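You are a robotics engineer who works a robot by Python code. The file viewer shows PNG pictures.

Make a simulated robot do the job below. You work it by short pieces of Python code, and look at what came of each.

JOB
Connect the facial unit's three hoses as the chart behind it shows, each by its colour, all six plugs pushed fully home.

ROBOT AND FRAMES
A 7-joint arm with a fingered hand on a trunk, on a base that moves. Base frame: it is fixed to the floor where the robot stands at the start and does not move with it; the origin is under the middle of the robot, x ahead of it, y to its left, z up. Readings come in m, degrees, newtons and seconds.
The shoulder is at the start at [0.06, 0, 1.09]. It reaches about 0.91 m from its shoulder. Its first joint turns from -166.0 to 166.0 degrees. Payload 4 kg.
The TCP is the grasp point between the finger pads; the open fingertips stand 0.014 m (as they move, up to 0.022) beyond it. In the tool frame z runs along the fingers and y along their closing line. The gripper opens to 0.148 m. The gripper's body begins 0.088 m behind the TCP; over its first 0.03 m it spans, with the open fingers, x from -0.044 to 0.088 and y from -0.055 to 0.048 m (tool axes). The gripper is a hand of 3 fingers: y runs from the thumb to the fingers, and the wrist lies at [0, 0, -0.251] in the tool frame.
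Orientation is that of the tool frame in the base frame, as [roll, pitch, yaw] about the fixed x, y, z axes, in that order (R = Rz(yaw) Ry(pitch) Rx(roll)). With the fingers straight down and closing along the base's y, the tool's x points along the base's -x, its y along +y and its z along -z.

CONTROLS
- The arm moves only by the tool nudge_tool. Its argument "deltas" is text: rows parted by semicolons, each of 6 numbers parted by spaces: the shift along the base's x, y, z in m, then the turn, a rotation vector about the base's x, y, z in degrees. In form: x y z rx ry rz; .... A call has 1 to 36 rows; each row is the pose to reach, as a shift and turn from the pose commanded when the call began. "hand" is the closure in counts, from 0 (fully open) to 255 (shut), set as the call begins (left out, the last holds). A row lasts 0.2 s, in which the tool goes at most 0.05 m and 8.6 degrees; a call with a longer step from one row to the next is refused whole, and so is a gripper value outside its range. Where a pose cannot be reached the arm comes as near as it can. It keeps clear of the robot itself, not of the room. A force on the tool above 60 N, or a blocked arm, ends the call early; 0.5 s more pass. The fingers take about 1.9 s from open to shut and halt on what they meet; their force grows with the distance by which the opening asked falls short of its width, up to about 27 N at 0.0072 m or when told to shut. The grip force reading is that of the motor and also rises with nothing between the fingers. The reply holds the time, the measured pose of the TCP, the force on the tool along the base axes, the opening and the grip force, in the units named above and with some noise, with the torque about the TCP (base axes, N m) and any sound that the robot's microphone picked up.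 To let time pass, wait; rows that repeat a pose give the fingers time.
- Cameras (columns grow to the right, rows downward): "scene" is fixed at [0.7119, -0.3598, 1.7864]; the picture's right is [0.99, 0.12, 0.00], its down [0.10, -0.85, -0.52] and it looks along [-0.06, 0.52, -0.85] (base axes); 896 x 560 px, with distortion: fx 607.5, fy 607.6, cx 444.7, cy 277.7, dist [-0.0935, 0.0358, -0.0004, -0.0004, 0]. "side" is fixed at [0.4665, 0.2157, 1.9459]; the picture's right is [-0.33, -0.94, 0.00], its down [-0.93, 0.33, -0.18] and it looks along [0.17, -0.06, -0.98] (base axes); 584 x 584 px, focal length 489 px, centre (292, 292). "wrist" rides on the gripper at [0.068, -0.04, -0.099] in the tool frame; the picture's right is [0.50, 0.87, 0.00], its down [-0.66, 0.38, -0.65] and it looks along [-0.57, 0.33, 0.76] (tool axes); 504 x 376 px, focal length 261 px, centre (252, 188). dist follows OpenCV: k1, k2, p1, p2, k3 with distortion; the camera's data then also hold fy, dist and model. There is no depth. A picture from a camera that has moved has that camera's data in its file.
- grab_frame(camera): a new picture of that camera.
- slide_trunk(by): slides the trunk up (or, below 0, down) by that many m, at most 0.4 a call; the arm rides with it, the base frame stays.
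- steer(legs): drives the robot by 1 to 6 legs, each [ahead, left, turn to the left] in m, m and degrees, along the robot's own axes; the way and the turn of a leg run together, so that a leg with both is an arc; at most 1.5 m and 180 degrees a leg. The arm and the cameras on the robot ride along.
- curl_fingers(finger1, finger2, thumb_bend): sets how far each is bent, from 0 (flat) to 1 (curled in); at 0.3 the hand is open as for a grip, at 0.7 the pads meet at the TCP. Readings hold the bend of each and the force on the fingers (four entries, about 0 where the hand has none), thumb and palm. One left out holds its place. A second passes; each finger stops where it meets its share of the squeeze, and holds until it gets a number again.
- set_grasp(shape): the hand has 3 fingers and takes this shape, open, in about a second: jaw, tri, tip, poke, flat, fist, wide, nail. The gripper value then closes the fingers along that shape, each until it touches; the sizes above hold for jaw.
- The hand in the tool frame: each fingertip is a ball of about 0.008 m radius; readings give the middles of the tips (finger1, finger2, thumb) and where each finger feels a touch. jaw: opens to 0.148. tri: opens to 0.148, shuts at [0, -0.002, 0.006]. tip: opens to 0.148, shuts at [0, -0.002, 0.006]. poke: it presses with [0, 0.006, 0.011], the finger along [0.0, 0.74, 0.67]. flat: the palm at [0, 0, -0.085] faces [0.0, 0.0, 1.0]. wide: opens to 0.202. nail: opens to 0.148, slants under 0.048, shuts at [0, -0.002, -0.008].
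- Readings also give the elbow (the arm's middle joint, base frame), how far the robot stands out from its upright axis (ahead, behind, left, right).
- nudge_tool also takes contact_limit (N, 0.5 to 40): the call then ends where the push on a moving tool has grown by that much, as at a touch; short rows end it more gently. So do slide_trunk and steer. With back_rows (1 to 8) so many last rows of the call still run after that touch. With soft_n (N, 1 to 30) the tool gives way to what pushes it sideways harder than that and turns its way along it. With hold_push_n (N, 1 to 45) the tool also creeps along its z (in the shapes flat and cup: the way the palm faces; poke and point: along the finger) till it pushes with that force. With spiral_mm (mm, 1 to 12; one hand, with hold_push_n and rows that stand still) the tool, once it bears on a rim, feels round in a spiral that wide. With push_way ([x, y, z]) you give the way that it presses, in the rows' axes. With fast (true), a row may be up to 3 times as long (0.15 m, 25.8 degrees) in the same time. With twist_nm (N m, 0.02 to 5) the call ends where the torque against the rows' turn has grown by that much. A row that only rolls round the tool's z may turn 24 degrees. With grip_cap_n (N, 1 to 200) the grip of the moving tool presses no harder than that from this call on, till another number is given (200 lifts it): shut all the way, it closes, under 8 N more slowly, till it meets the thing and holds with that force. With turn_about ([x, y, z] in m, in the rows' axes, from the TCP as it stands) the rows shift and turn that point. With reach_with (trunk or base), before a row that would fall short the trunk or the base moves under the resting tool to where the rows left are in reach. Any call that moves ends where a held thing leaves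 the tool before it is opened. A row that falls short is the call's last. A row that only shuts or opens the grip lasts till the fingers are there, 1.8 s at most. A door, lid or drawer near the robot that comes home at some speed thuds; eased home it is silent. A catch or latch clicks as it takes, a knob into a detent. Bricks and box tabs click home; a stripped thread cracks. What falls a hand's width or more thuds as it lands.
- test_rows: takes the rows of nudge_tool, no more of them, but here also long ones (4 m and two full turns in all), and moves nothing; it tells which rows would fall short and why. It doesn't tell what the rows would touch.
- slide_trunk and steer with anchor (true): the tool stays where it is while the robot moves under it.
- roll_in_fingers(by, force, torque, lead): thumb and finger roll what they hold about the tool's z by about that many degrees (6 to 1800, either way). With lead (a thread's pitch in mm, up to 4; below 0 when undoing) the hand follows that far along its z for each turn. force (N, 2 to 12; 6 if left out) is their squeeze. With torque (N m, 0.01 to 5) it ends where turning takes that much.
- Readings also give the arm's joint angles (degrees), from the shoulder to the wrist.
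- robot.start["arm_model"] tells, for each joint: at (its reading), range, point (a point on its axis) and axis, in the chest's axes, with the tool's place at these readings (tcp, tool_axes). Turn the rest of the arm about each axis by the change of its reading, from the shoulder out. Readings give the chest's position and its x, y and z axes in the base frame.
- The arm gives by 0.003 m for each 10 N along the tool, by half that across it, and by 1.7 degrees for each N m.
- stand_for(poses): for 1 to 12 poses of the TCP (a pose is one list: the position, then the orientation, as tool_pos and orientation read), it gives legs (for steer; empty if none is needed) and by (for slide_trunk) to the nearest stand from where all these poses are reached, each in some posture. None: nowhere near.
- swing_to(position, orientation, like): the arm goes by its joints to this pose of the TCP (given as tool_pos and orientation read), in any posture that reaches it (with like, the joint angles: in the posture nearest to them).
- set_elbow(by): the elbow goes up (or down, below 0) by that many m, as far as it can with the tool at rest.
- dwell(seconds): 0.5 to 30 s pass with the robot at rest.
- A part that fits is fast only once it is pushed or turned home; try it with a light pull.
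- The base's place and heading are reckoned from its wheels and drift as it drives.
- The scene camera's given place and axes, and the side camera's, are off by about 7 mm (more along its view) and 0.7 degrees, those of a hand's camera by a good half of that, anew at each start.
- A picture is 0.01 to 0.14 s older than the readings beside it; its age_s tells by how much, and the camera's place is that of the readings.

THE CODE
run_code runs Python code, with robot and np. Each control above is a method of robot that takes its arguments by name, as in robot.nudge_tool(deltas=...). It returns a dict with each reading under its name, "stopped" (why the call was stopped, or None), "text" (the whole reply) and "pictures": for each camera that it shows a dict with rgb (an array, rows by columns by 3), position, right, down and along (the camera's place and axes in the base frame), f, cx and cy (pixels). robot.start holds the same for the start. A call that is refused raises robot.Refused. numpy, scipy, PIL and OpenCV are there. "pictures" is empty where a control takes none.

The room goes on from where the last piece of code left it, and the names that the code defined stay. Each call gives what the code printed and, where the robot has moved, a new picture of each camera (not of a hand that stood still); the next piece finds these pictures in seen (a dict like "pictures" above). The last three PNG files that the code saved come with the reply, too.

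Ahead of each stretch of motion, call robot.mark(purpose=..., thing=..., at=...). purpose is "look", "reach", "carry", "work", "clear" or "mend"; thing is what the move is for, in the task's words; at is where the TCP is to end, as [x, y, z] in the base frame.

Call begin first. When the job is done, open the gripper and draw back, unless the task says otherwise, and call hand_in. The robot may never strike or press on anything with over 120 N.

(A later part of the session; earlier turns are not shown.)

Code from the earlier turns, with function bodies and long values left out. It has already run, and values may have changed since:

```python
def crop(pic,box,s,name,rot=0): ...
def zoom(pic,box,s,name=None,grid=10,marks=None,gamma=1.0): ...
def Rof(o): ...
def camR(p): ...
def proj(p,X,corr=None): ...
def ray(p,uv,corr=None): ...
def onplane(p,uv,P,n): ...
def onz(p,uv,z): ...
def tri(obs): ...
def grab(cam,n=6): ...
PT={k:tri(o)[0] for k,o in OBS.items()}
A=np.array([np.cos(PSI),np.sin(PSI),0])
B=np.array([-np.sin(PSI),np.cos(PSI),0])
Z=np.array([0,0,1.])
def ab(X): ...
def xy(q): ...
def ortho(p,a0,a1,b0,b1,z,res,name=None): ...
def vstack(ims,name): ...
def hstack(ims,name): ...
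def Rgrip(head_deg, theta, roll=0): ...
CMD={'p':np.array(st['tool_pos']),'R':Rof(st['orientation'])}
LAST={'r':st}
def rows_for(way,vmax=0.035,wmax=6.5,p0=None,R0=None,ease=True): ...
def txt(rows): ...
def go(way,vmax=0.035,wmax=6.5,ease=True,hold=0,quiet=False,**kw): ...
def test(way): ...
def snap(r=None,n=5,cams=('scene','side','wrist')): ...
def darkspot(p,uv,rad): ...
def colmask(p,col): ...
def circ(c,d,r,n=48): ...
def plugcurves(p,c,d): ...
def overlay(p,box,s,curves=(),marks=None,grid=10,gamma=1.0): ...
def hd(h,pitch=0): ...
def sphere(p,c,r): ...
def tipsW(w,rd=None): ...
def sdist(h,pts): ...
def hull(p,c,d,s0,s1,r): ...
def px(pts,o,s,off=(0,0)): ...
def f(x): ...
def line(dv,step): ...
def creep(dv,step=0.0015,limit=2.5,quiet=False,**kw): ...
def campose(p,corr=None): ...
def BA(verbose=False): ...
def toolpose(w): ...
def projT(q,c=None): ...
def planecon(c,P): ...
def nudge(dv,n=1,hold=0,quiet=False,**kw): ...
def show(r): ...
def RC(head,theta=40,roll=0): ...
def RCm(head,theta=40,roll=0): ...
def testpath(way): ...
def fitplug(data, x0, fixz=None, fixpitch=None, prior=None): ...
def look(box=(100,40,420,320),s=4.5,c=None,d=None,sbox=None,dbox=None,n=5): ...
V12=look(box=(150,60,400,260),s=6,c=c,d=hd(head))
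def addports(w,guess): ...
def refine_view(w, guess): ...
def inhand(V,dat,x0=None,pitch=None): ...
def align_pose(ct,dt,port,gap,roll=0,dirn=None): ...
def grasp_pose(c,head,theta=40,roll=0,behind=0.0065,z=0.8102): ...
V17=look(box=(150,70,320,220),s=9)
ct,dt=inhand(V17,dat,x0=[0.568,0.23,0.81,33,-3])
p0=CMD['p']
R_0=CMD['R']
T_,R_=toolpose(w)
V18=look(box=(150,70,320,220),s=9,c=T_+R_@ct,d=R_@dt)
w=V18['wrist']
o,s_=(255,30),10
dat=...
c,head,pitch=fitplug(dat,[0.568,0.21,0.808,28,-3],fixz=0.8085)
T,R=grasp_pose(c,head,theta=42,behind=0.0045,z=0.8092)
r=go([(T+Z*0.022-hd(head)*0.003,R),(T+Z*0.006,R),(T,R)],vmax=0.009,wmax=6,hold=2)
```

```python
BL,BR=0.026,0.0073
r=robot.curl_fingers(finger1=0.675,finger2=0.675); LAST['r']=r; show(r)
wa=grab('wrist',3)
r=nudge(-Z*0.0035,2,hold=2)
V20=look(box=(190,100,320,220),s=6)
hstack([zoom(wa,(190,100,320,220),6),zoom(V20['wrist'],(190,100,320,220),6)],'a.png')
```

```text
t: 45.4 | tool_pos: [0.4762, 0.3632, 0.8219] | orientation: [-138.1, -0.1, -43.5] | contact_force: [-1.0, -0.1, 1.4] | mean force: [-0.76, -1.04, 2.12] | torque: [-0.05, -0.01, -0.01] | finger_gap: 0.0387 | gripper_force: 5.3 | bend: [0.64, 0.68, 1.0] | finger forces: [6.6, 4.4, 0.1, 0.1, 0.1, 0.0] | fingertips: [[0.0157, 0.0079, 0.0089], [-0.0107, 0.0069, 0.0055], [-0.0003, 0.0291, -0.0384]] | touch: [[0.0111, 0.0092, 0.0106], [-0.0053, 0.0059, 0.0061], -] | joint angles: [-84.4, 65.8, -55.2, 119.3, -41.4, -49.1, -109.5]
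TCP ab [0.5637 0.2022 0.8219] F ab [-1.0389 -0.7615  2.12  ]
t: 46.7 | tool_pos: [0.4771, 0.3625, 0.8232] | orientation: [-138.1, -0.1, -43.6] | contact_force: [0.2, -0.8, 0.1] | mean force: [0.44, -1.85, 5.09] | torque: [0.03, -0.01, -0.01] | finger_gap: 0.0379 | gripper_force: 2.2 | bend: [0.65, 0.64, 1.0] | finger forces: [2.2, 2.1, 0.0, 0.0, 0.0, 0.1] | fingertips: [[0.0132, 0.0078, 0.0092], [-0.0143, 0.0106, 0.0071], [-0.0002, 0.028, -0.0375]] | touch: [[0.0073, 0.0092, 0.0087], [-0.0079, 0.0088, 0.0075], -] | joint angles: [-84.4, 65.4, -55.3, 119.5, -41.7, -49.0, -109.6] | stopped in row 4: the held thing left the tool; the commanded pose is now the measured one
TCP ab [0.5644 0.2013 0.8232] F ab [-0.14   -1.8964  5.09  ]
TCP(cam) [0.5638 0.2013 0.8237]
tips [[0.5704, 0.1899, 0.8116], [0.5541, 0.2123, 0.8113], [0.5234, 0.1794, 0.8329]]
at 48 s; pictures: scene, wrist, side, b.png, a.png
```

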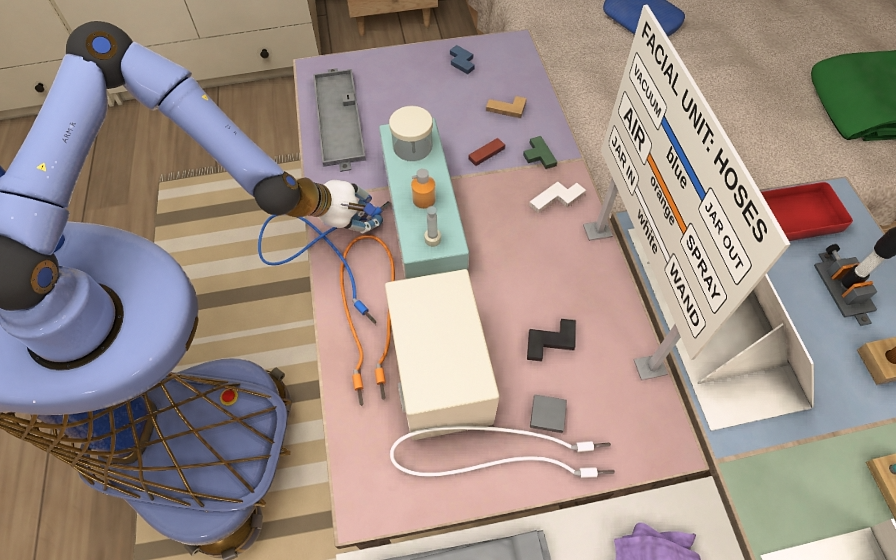

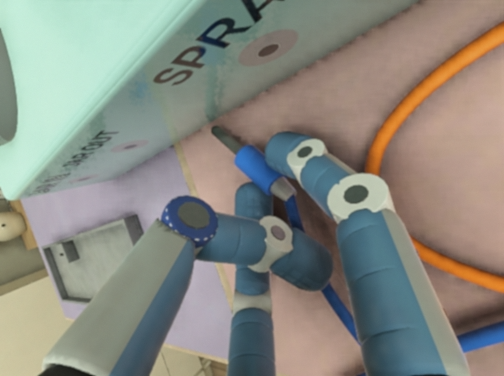

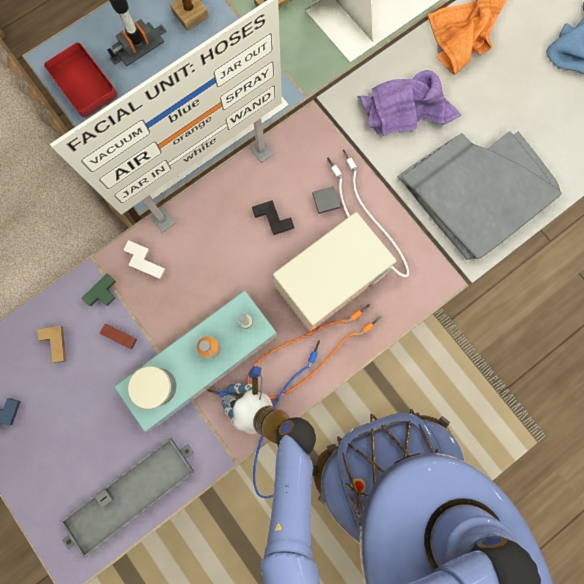

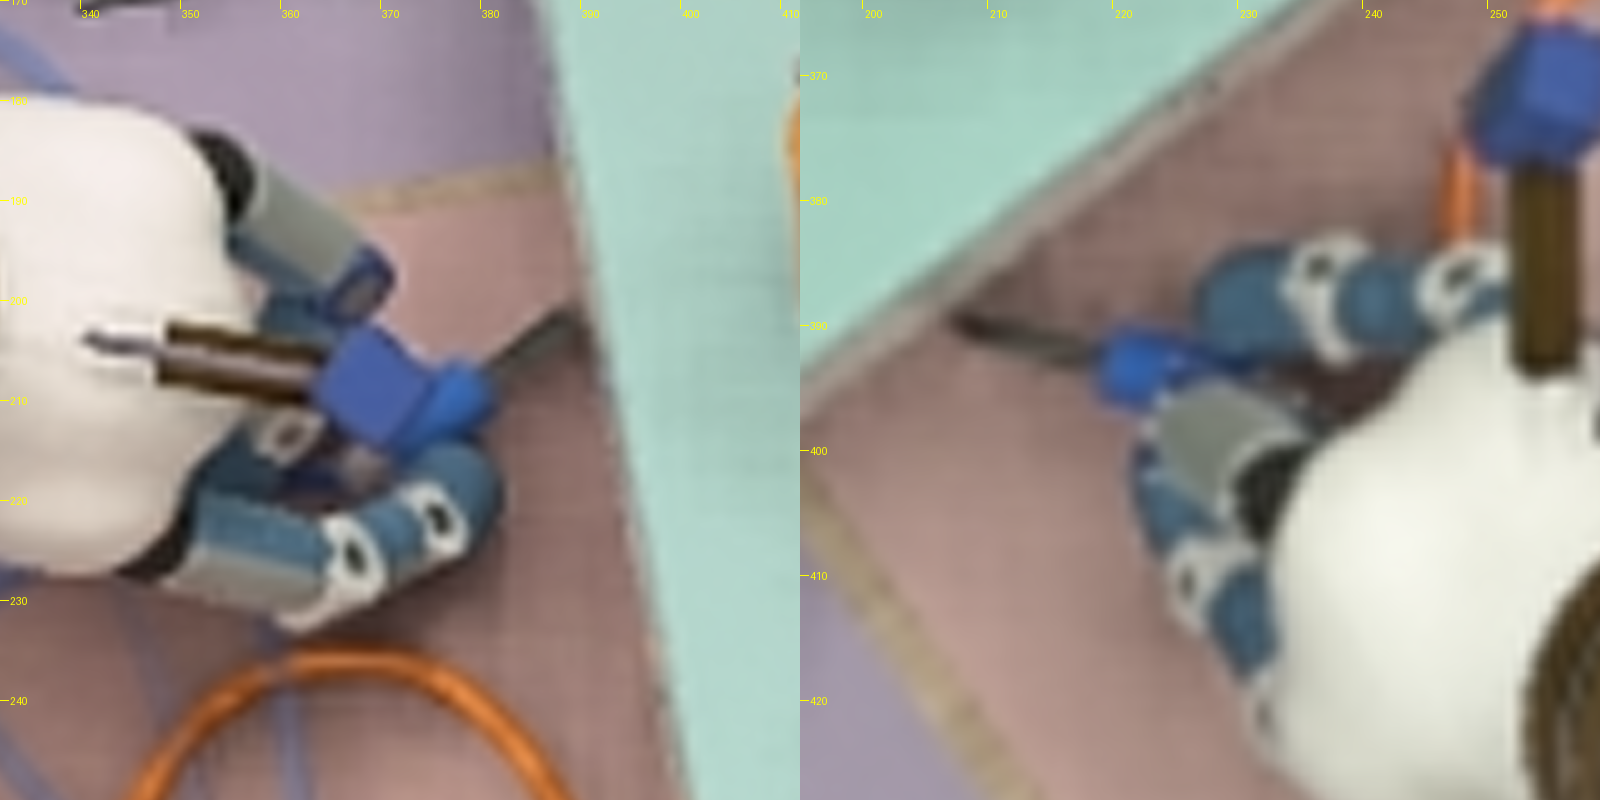

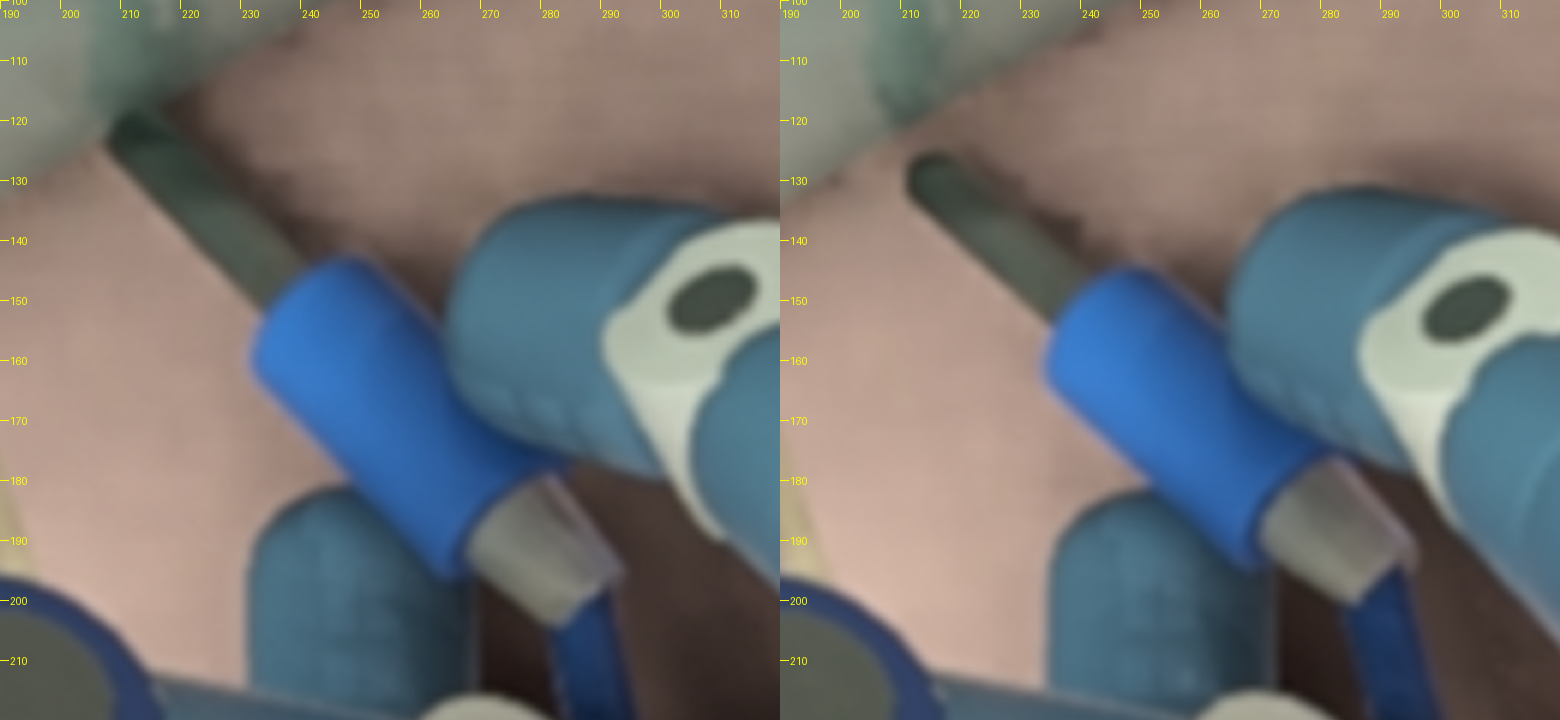

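```python
a1=grab('scene',3); import time; time.sleep(1.0); a2=grab('scene',3)
print(np.abs(a1['rgbf']-a2['rgbf']).mean(2).max(), (np.abs(a1['rgbf']-a2['rgbf']).mean(2)>25).sum())
V21=look(box=(150,70,380,260),s=6)
vstack([ortho(p,0.30,0.64,-0.22,0.42,0.806,0.0005) for p in (V21['scene'],V21['side'])],'c.png')
```

```text
2.5555573 0
TCP(cam) [0.5638 0.2013 0.8237]
tips [[0.5704, 0.1899, 0.8116], [0.5541, 0.2123, 0.8113], [0.5234, 0.1794, 0.8329]]
at 48 s; pictures: a.png, b.png, c.png
```

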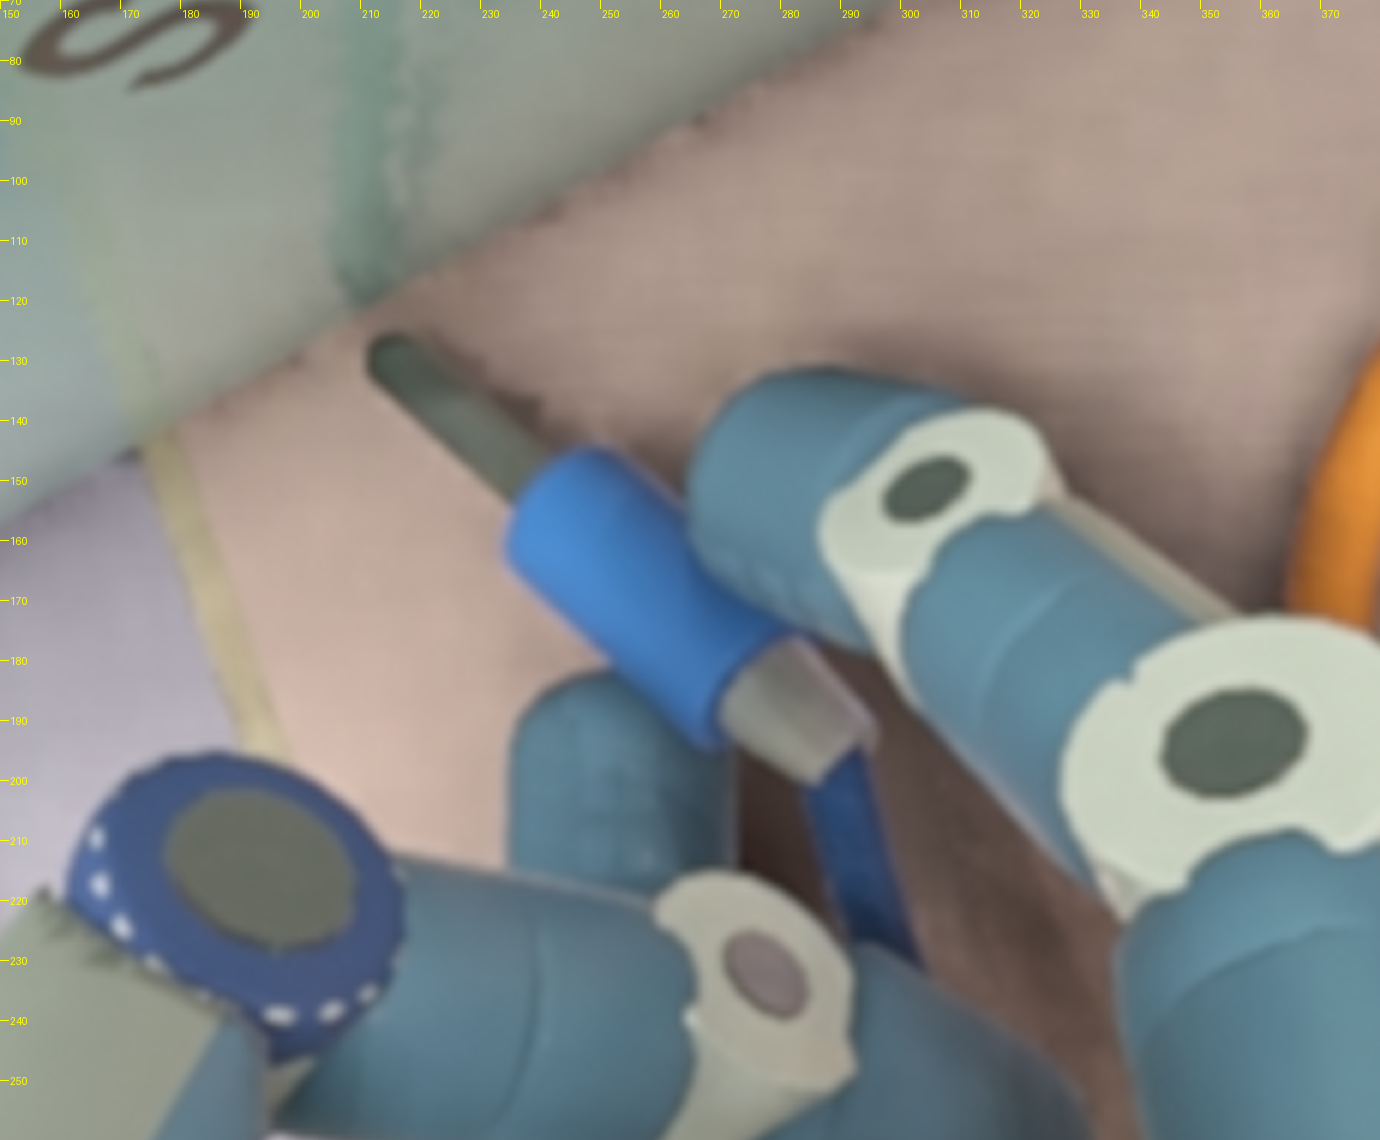

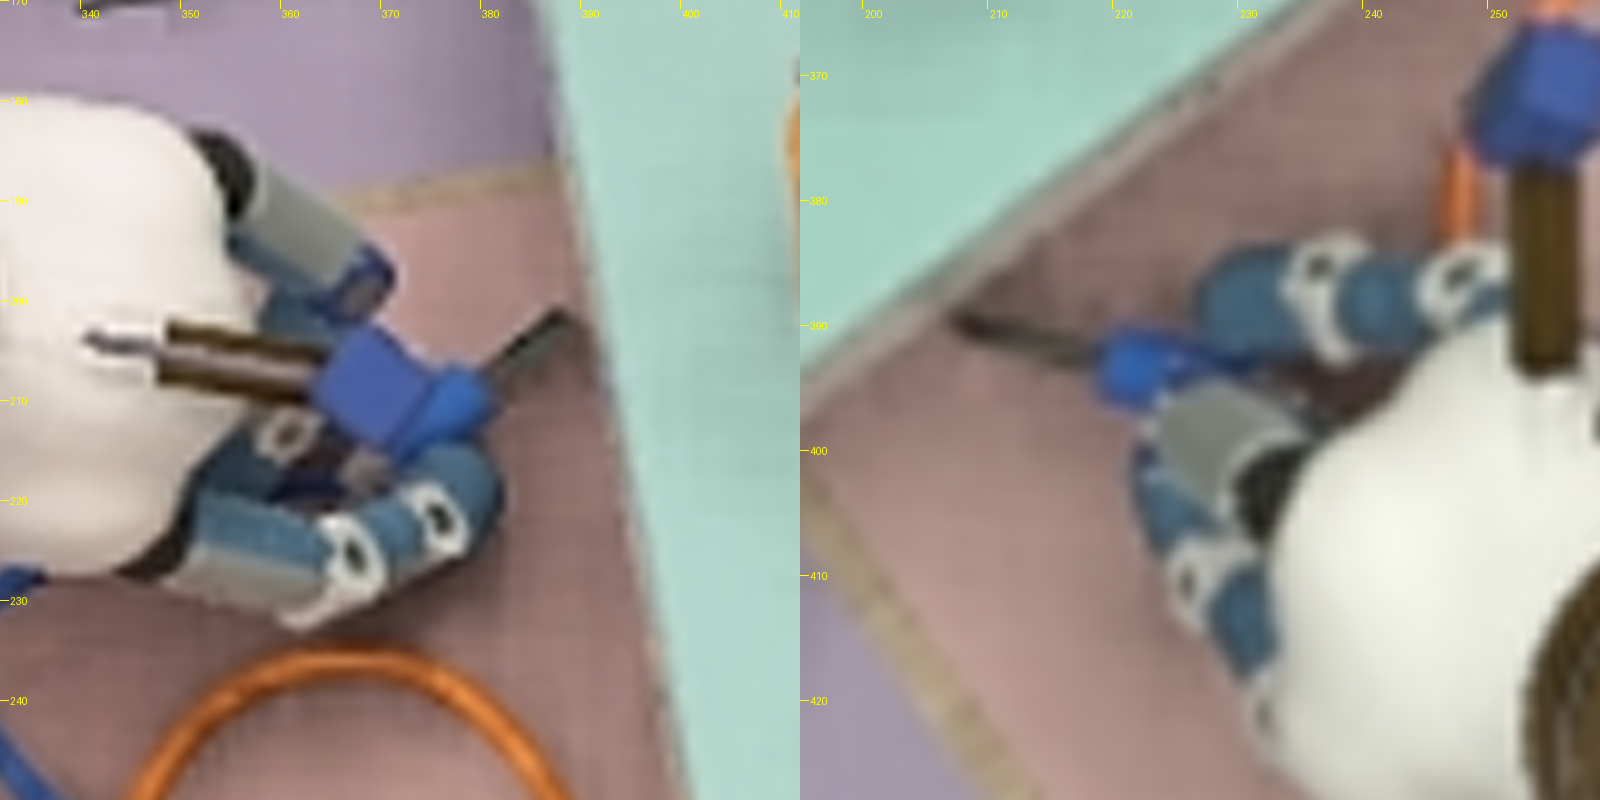

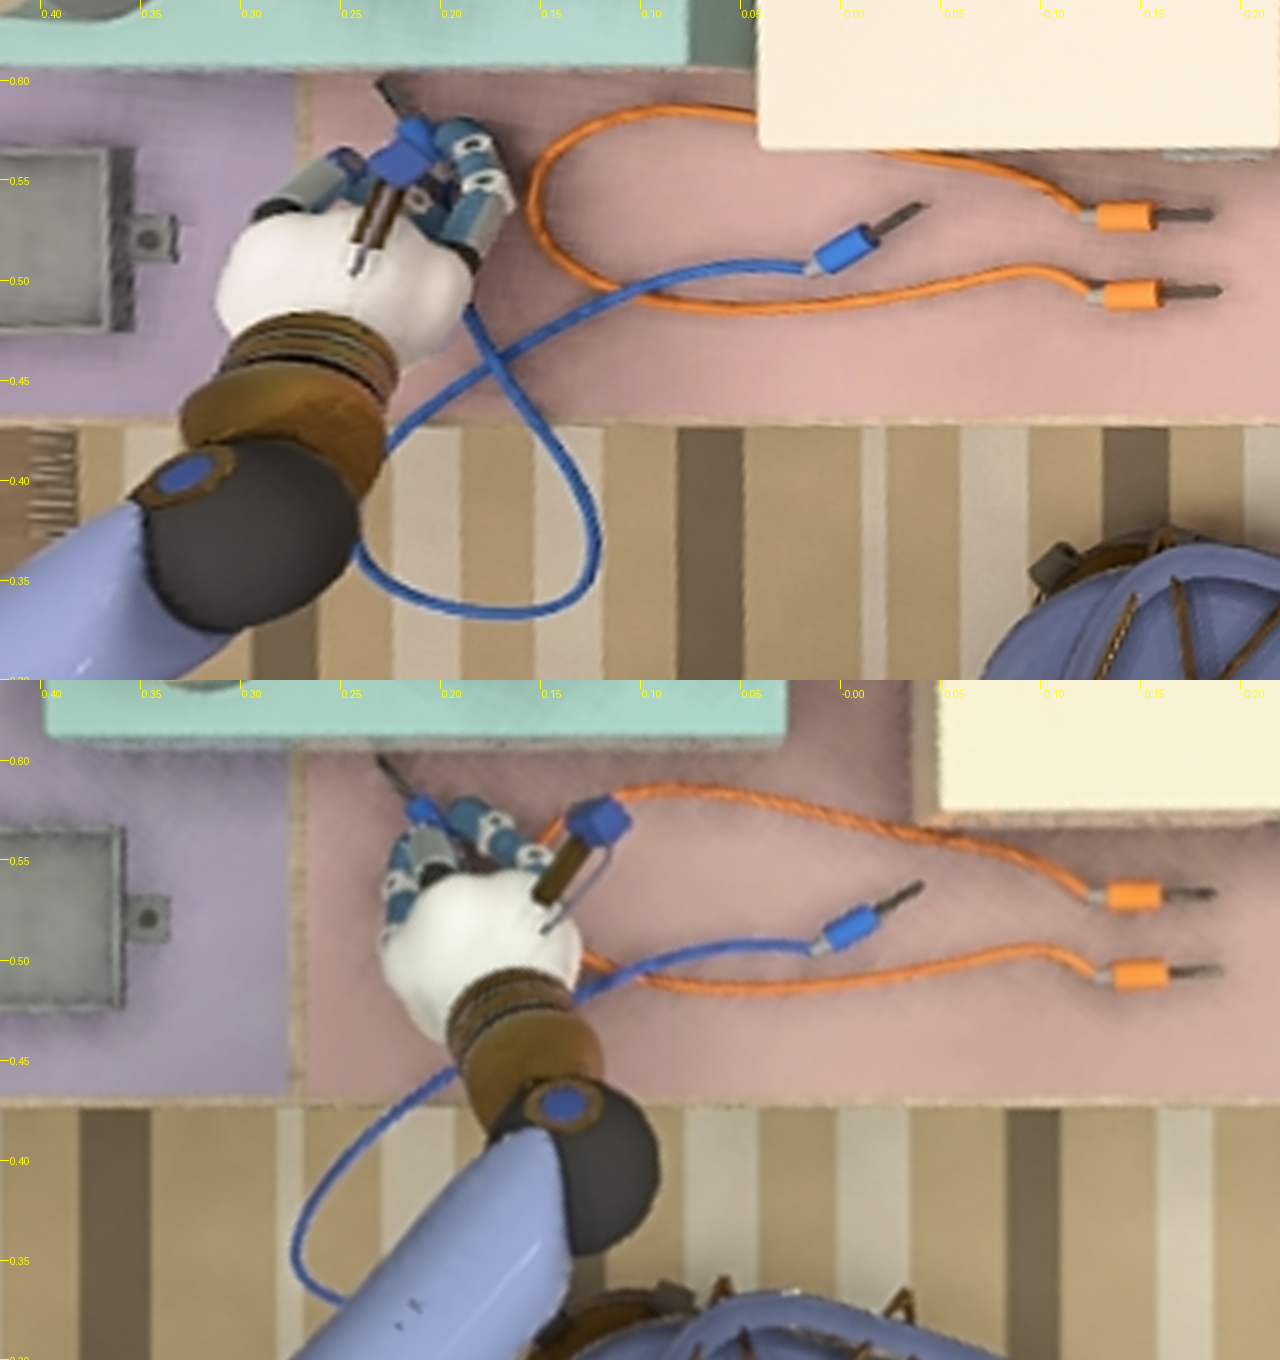

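```python
wa=V21['wrist']
r=robot.curl_fingers(finger1=0.675,finger2=0.675); LAST['r']=r; show(r)
V22=look(box=(190,100,320,220),s=6,n=3)
hstack([zoom(wa,(190,100,320,220),6),zoom(V22['wrist'],(190,100,320,220),6)],'a.png')
```

```text
t: 49.6 | tool_pos: [0.4771, 0.3624, 0.8235] | orientation: [-138.1, -0.1, -43.6] | contact_force: [0.0, 0.7, -0.3] | mean force: [-0.08, 0.38, 0.54] | torque: [0.01, 0.0, 0.01] | finger_gap: 0.0374 | gripper_force: 0.2 | bend: [0.61, 0.67, 1.0] | finger forces: [0.3, 0.1, 0.1, 0.1, 0.1, 0.0] | fingertips: [[0.0202, 0.0132, 0.0073], [-0.012, 0.0068, 0.0052], [-0.0008, 0.0279, -0.0378]] | joint angles: [-84.4, 65.3, -55.4, 119.5, -41.7, -49.0, -109.6]
TCP ab [0.5643 0.2012 0.8235] F ab [0.0386 0.3864 0.54  ]
TCP(cam) [0.5636 0.2013 0.8237]
tips [[0.569, 0.1812, 0.8095], [0.5565, 0.2111, 0.8152], [0.5229, 0.1799, 0.8332]]
at 50 s; pictures: scene, wrist, side, b.png, a.png
```

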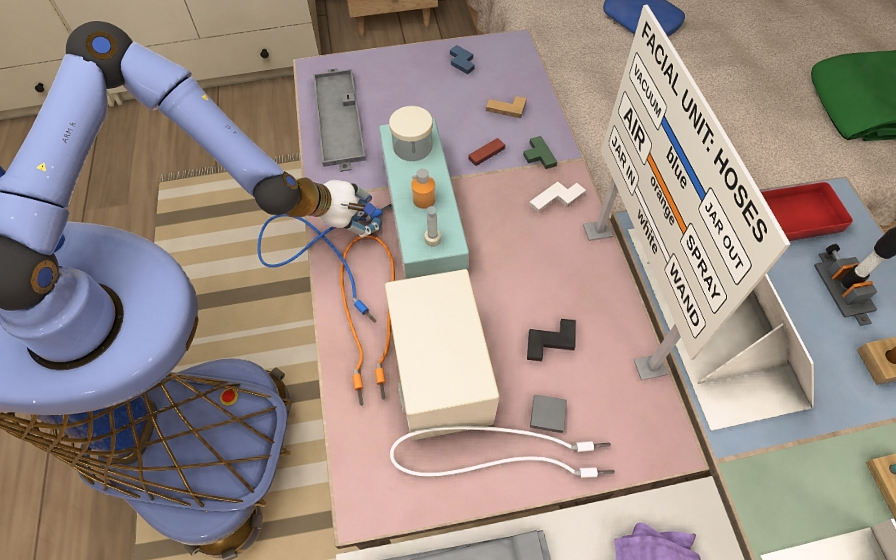

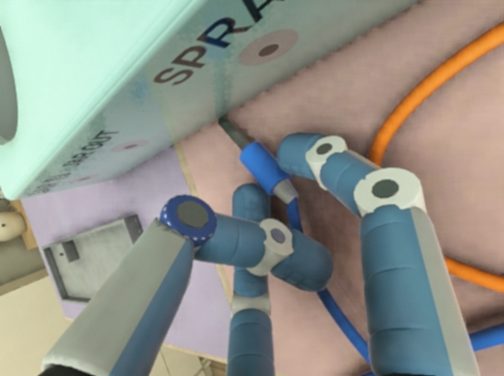

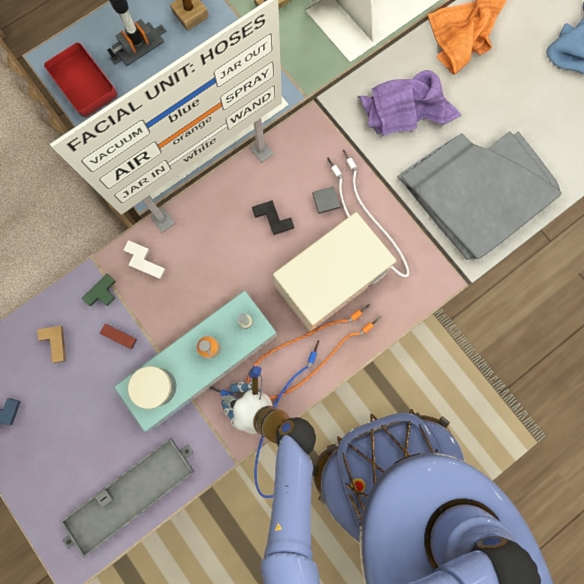

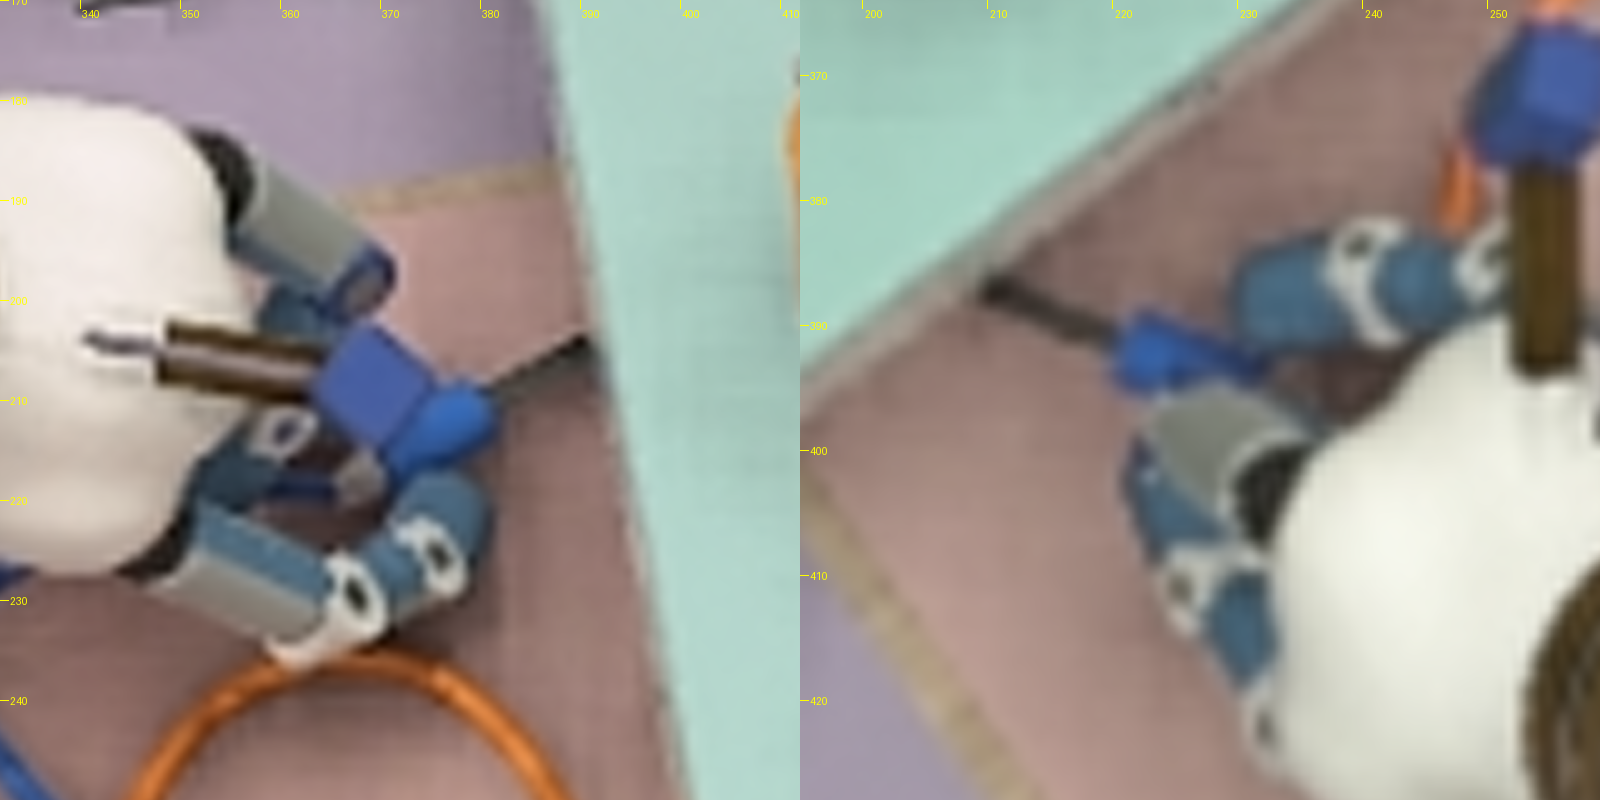

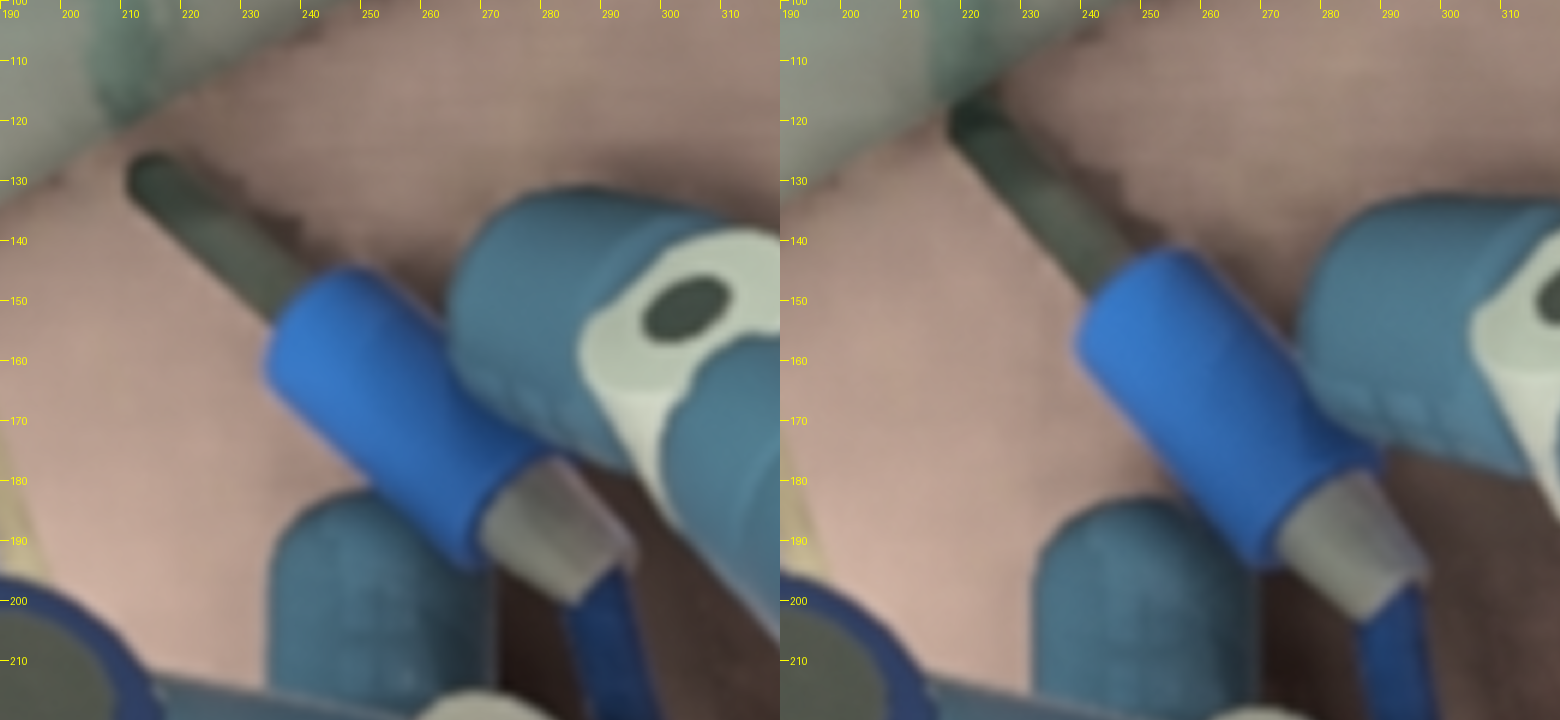

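```python
w=V22['wrist']; addports(w,[('SPRAY',7)]); BA()
o,s_,off=(190,100),6,(780,0)
dat=[(w,'b',px([(1075,350),(1150,450),(1240,555),(1082,320),(1120,275),(1178,247),(1215,265),(1290,345),(1385,455)],o,s_,off)),(w,'p',px([(950,135),(1020,215),(1090,293),(1015,135),(1135,255),(962,105)],o,s_,off)),(V22['scene'],'t',[(391,204)]),(V22['side'],'t',[(209.5,387)])]
c,head,pitch=fitplug(dat,[0.568,0.2,0.808,28,-3],fixz=0.8095)
T_,R_=toolpose(w); print(ab(T_),'plug in tool',R_.T@(c-T_))
T,R=grasp_pose(c,head,theta=42,behind=0.0035,z=0.8105); print(ab(T), ab(CMD['p']))
```

```text
SPRAY [ 0.9736 -0.4835]
scene [ 4.1514 -2.1908  2.8728] [-0.188  -0.4512 -0.0911] sd [3.4335 2.7882 3.4008]
side [ 0.1747  3.6153 -0.5956] [ 0.0342  0.1809 -0.0157] sd [3.8867 3.3395 3.0633]
wrist [-0.0517 -2.2811  0.5708] [ 0.1144  0.1902 -0.1236] sd [0.3245 0.5632 0.6972]
VAC [ 0.5666 -0.0759  0.8408] [0.7 0.5 0.7] [ 0.   0.1  0.1  0.   0.   0.  -0.  -0.1  0.   0.  -0.  -0. ]
AIR [ 0.567  -0.1508  0.8405] [0.8 0.7 0.7] [-0.1 -0.  -0.  -0.1 -0.1 -0.1  0.1  0.2 -0.  -0.   0.   0. ]
WAND [0.6048 0.0687 0.8407] [0.7 0.5 0.8] [-0.   0.1  0.  -0.1]
SPRAY [0.6047 0.1638 0.8404] [0.6 0.6 0.8] [ 0.  -0.  -0.   0.1 -0.   0. ]
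JOUT [0.6047 0.2637 0.8406] [0.7 0.7 0.8] [ 0.   0.   0.1  0.  -0.1 -0. ]
JIN [0.6046 0.3387 0.8407] [0.7 1.1 0.8] [ 0.1 -0.   0.  -0.   0.  -0. ]
plug [ 0.5681  0.2009  0.8094 31.428  -7.3117] sd [0.0002 0.0003 0.0004 0.4918 0.6477] res [-0.1  0.5  0.4 -0.  -0.2 -0.1  0.6  0.6 -0.3 -0.3 -0.4 -0.6 -1.2  0.2 -0.  -0.4  1.   1.  -0.  -0.1]
[0.5636 0.2015 0.8238] plug in tool [0.0026 0.0069 0.0131]
[0.5657 0.1995 0.8209] [0.5644 0.2013 0.8232]
at 50 s; pictures: none, as the robot has not moved
```

```python
r=robot.curl_fingers(finger1=0.64,finger2=0.64); LAST['r']=r; show(r)
r=nudge(xy([0.0008,-0.0008,-0.0035]),2,hold=2)
V23=look(box=(190,100,320,220),s=9,n=3)
```

```text
t: 50.5 | tool_pos: [0.4772, 0.3625, 0.8231] | orientation: [-138.1, -0.1, -43.6] | contact_force: [0.3, 0.1, 0.0] | mean force: [-0.17, -0.21, 0.02] | torque: [0.01, -0.01, -0.01] | finger_gap: 0.0357 | gripper_force: 0.1 | bend: [0.64, 0.64, 1.0] | finger forces: [0.1, 0.0, 0.0, 0.1, 0.0, 0.0] | fingertips: [[0.0165, 0.0088, 0.0062], [-0.0169, 0.0097, 0.006], [-0.0001, 0.0283, -0.0387]] | joint angles: [-84.3, 65.4, -55.3, 119.5, -41.7, -49.0, -109.6]
TCP ab [0.5645 0.2012 0.8231] F ab [-0.2255 -0.1488  0.02  ]
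t: 51.7 | tool_pos: [0.4787, 0.363, 0.821] | orientation: [-138.1, -0.1, -43.6] | contact_force: [0.1, 0.8, 1.5] | mean force: [0.09, -0.32, -0.02] | torque: [-0.01, 0.03, -0.03] | finger_gap: 0.0359 | gripper_force: 0.2 | bend: [0.64, 0.64, 1.0] | finger forces: [0.2, 0.2, 0.1, 0.0, 0.0, 0.1] | fingertips: [[0.016, 0.0087, 0.007], [-0.017, 0.0095, 0.0049], [-0.0004, 0.0292, -0.0379]] | joint angles: [-84.0, 65.9, -55.1, 119.1, -41.3, -49.2, -109.7]
TCP ab [0.5661 0.2013 0.821 ] F ab [-0.011  -0.3322 -0.02  ]
TCP(cam) [0.565  0.1989 0.8206]
tips [[0.5711, 0.184, 0.8096], [0.5535, 0.212, 0.8105], [0.5236, 0.1766, 0.8293]]
at 52 s; pictures: scene, wrist, side, a.png, b.png
```

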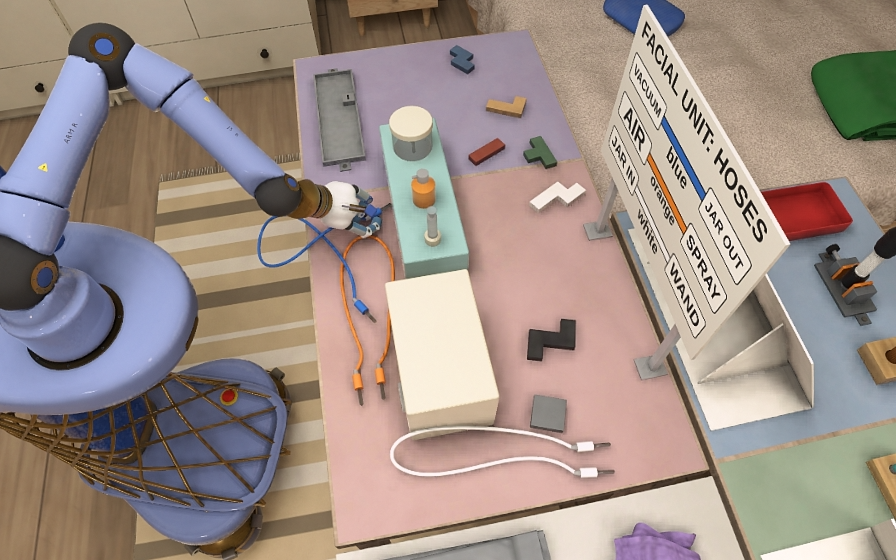

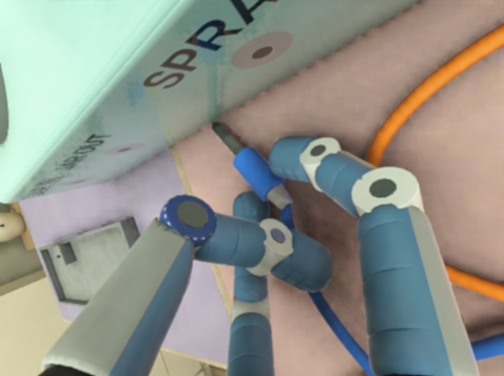

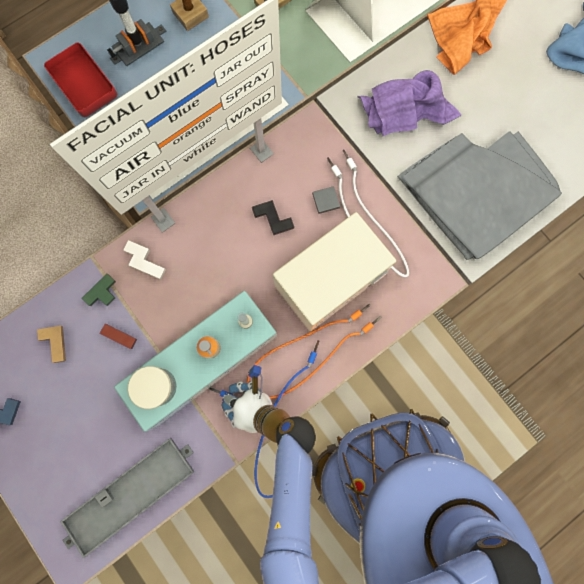

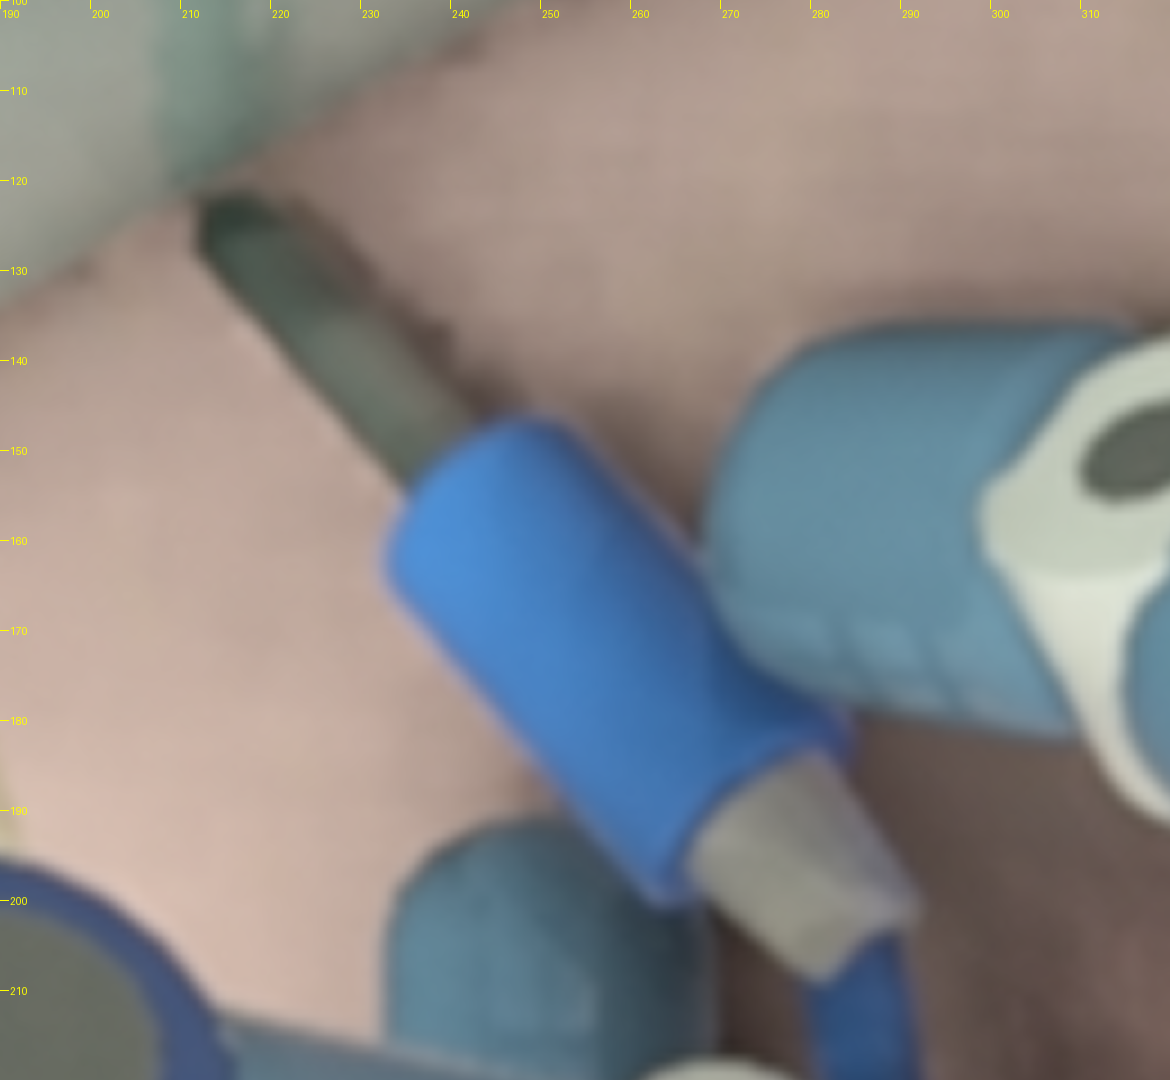

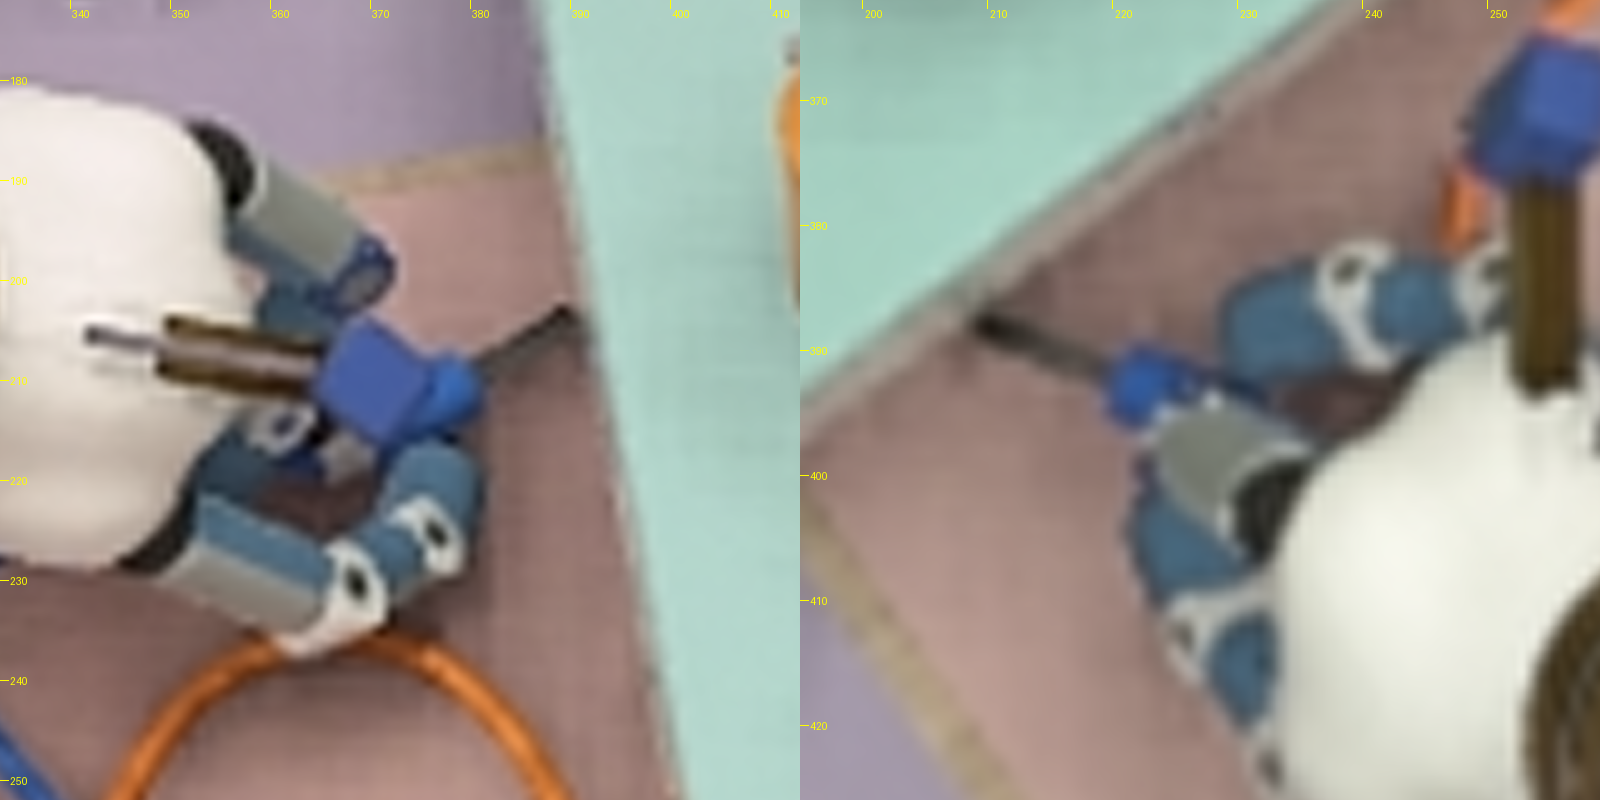

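```python
wa=V23['wrist']
r=robot.curl_fingers(finger1=0.672,finger2=0.672); LAST['r']=r; show(r)
V24=look(box=(190,100,320,220),s=6,n=3)
hstack([zoom(V12['wrist'],(190,100,320,220),6),zoom(V24['wrist'],(190,100,320,220),6)],'a.png')
```

```text
t: 52.9 | tool_pos: [0.4786, 0.3628, 0.8211] | orientation: [-138.1, -0.1, -43.5] | contact_force: [-0.9, -1.2, -0.1] | mean force: [-0.88, -0.78, 0.22] | torque: [0.01, 0.0, -0.04] | finger_gap: 0.0362 | gripper_force: 6.4 | bend: [0.67, 0.65, 1.0] | finger forces: [6.6, 6.6, 0.1, 0.0, 0.0, 0.1] | fingertips: [[0.0115, 0.006, 0.0063], [-0.0141, 0.0071, 0.0069], [-0.0004, 0.0292, -0.0379]] | touch: [[0.0074, 0.0065, 0.0058], [-0.0081, 0.0074, 0.0076], -] | joint angles: [-84.0, 65.9, -55.1, 119.2, -41.3, -49.2, -109.7]
TCP ab [0.5659 0.2011 0.8211] F ab [-1.0747 -0.4774  0.22  ]
TCP(cam) [0.5648 0.1989 0.8206]
tips [[0.5701, 0.1886, 0.812], [0.5574, 0.2109, 0.8107], [0.5234, 0.1765, 0.8294]]
at 53 s; pictures: scene, wrist, side, b.png, a.png
```

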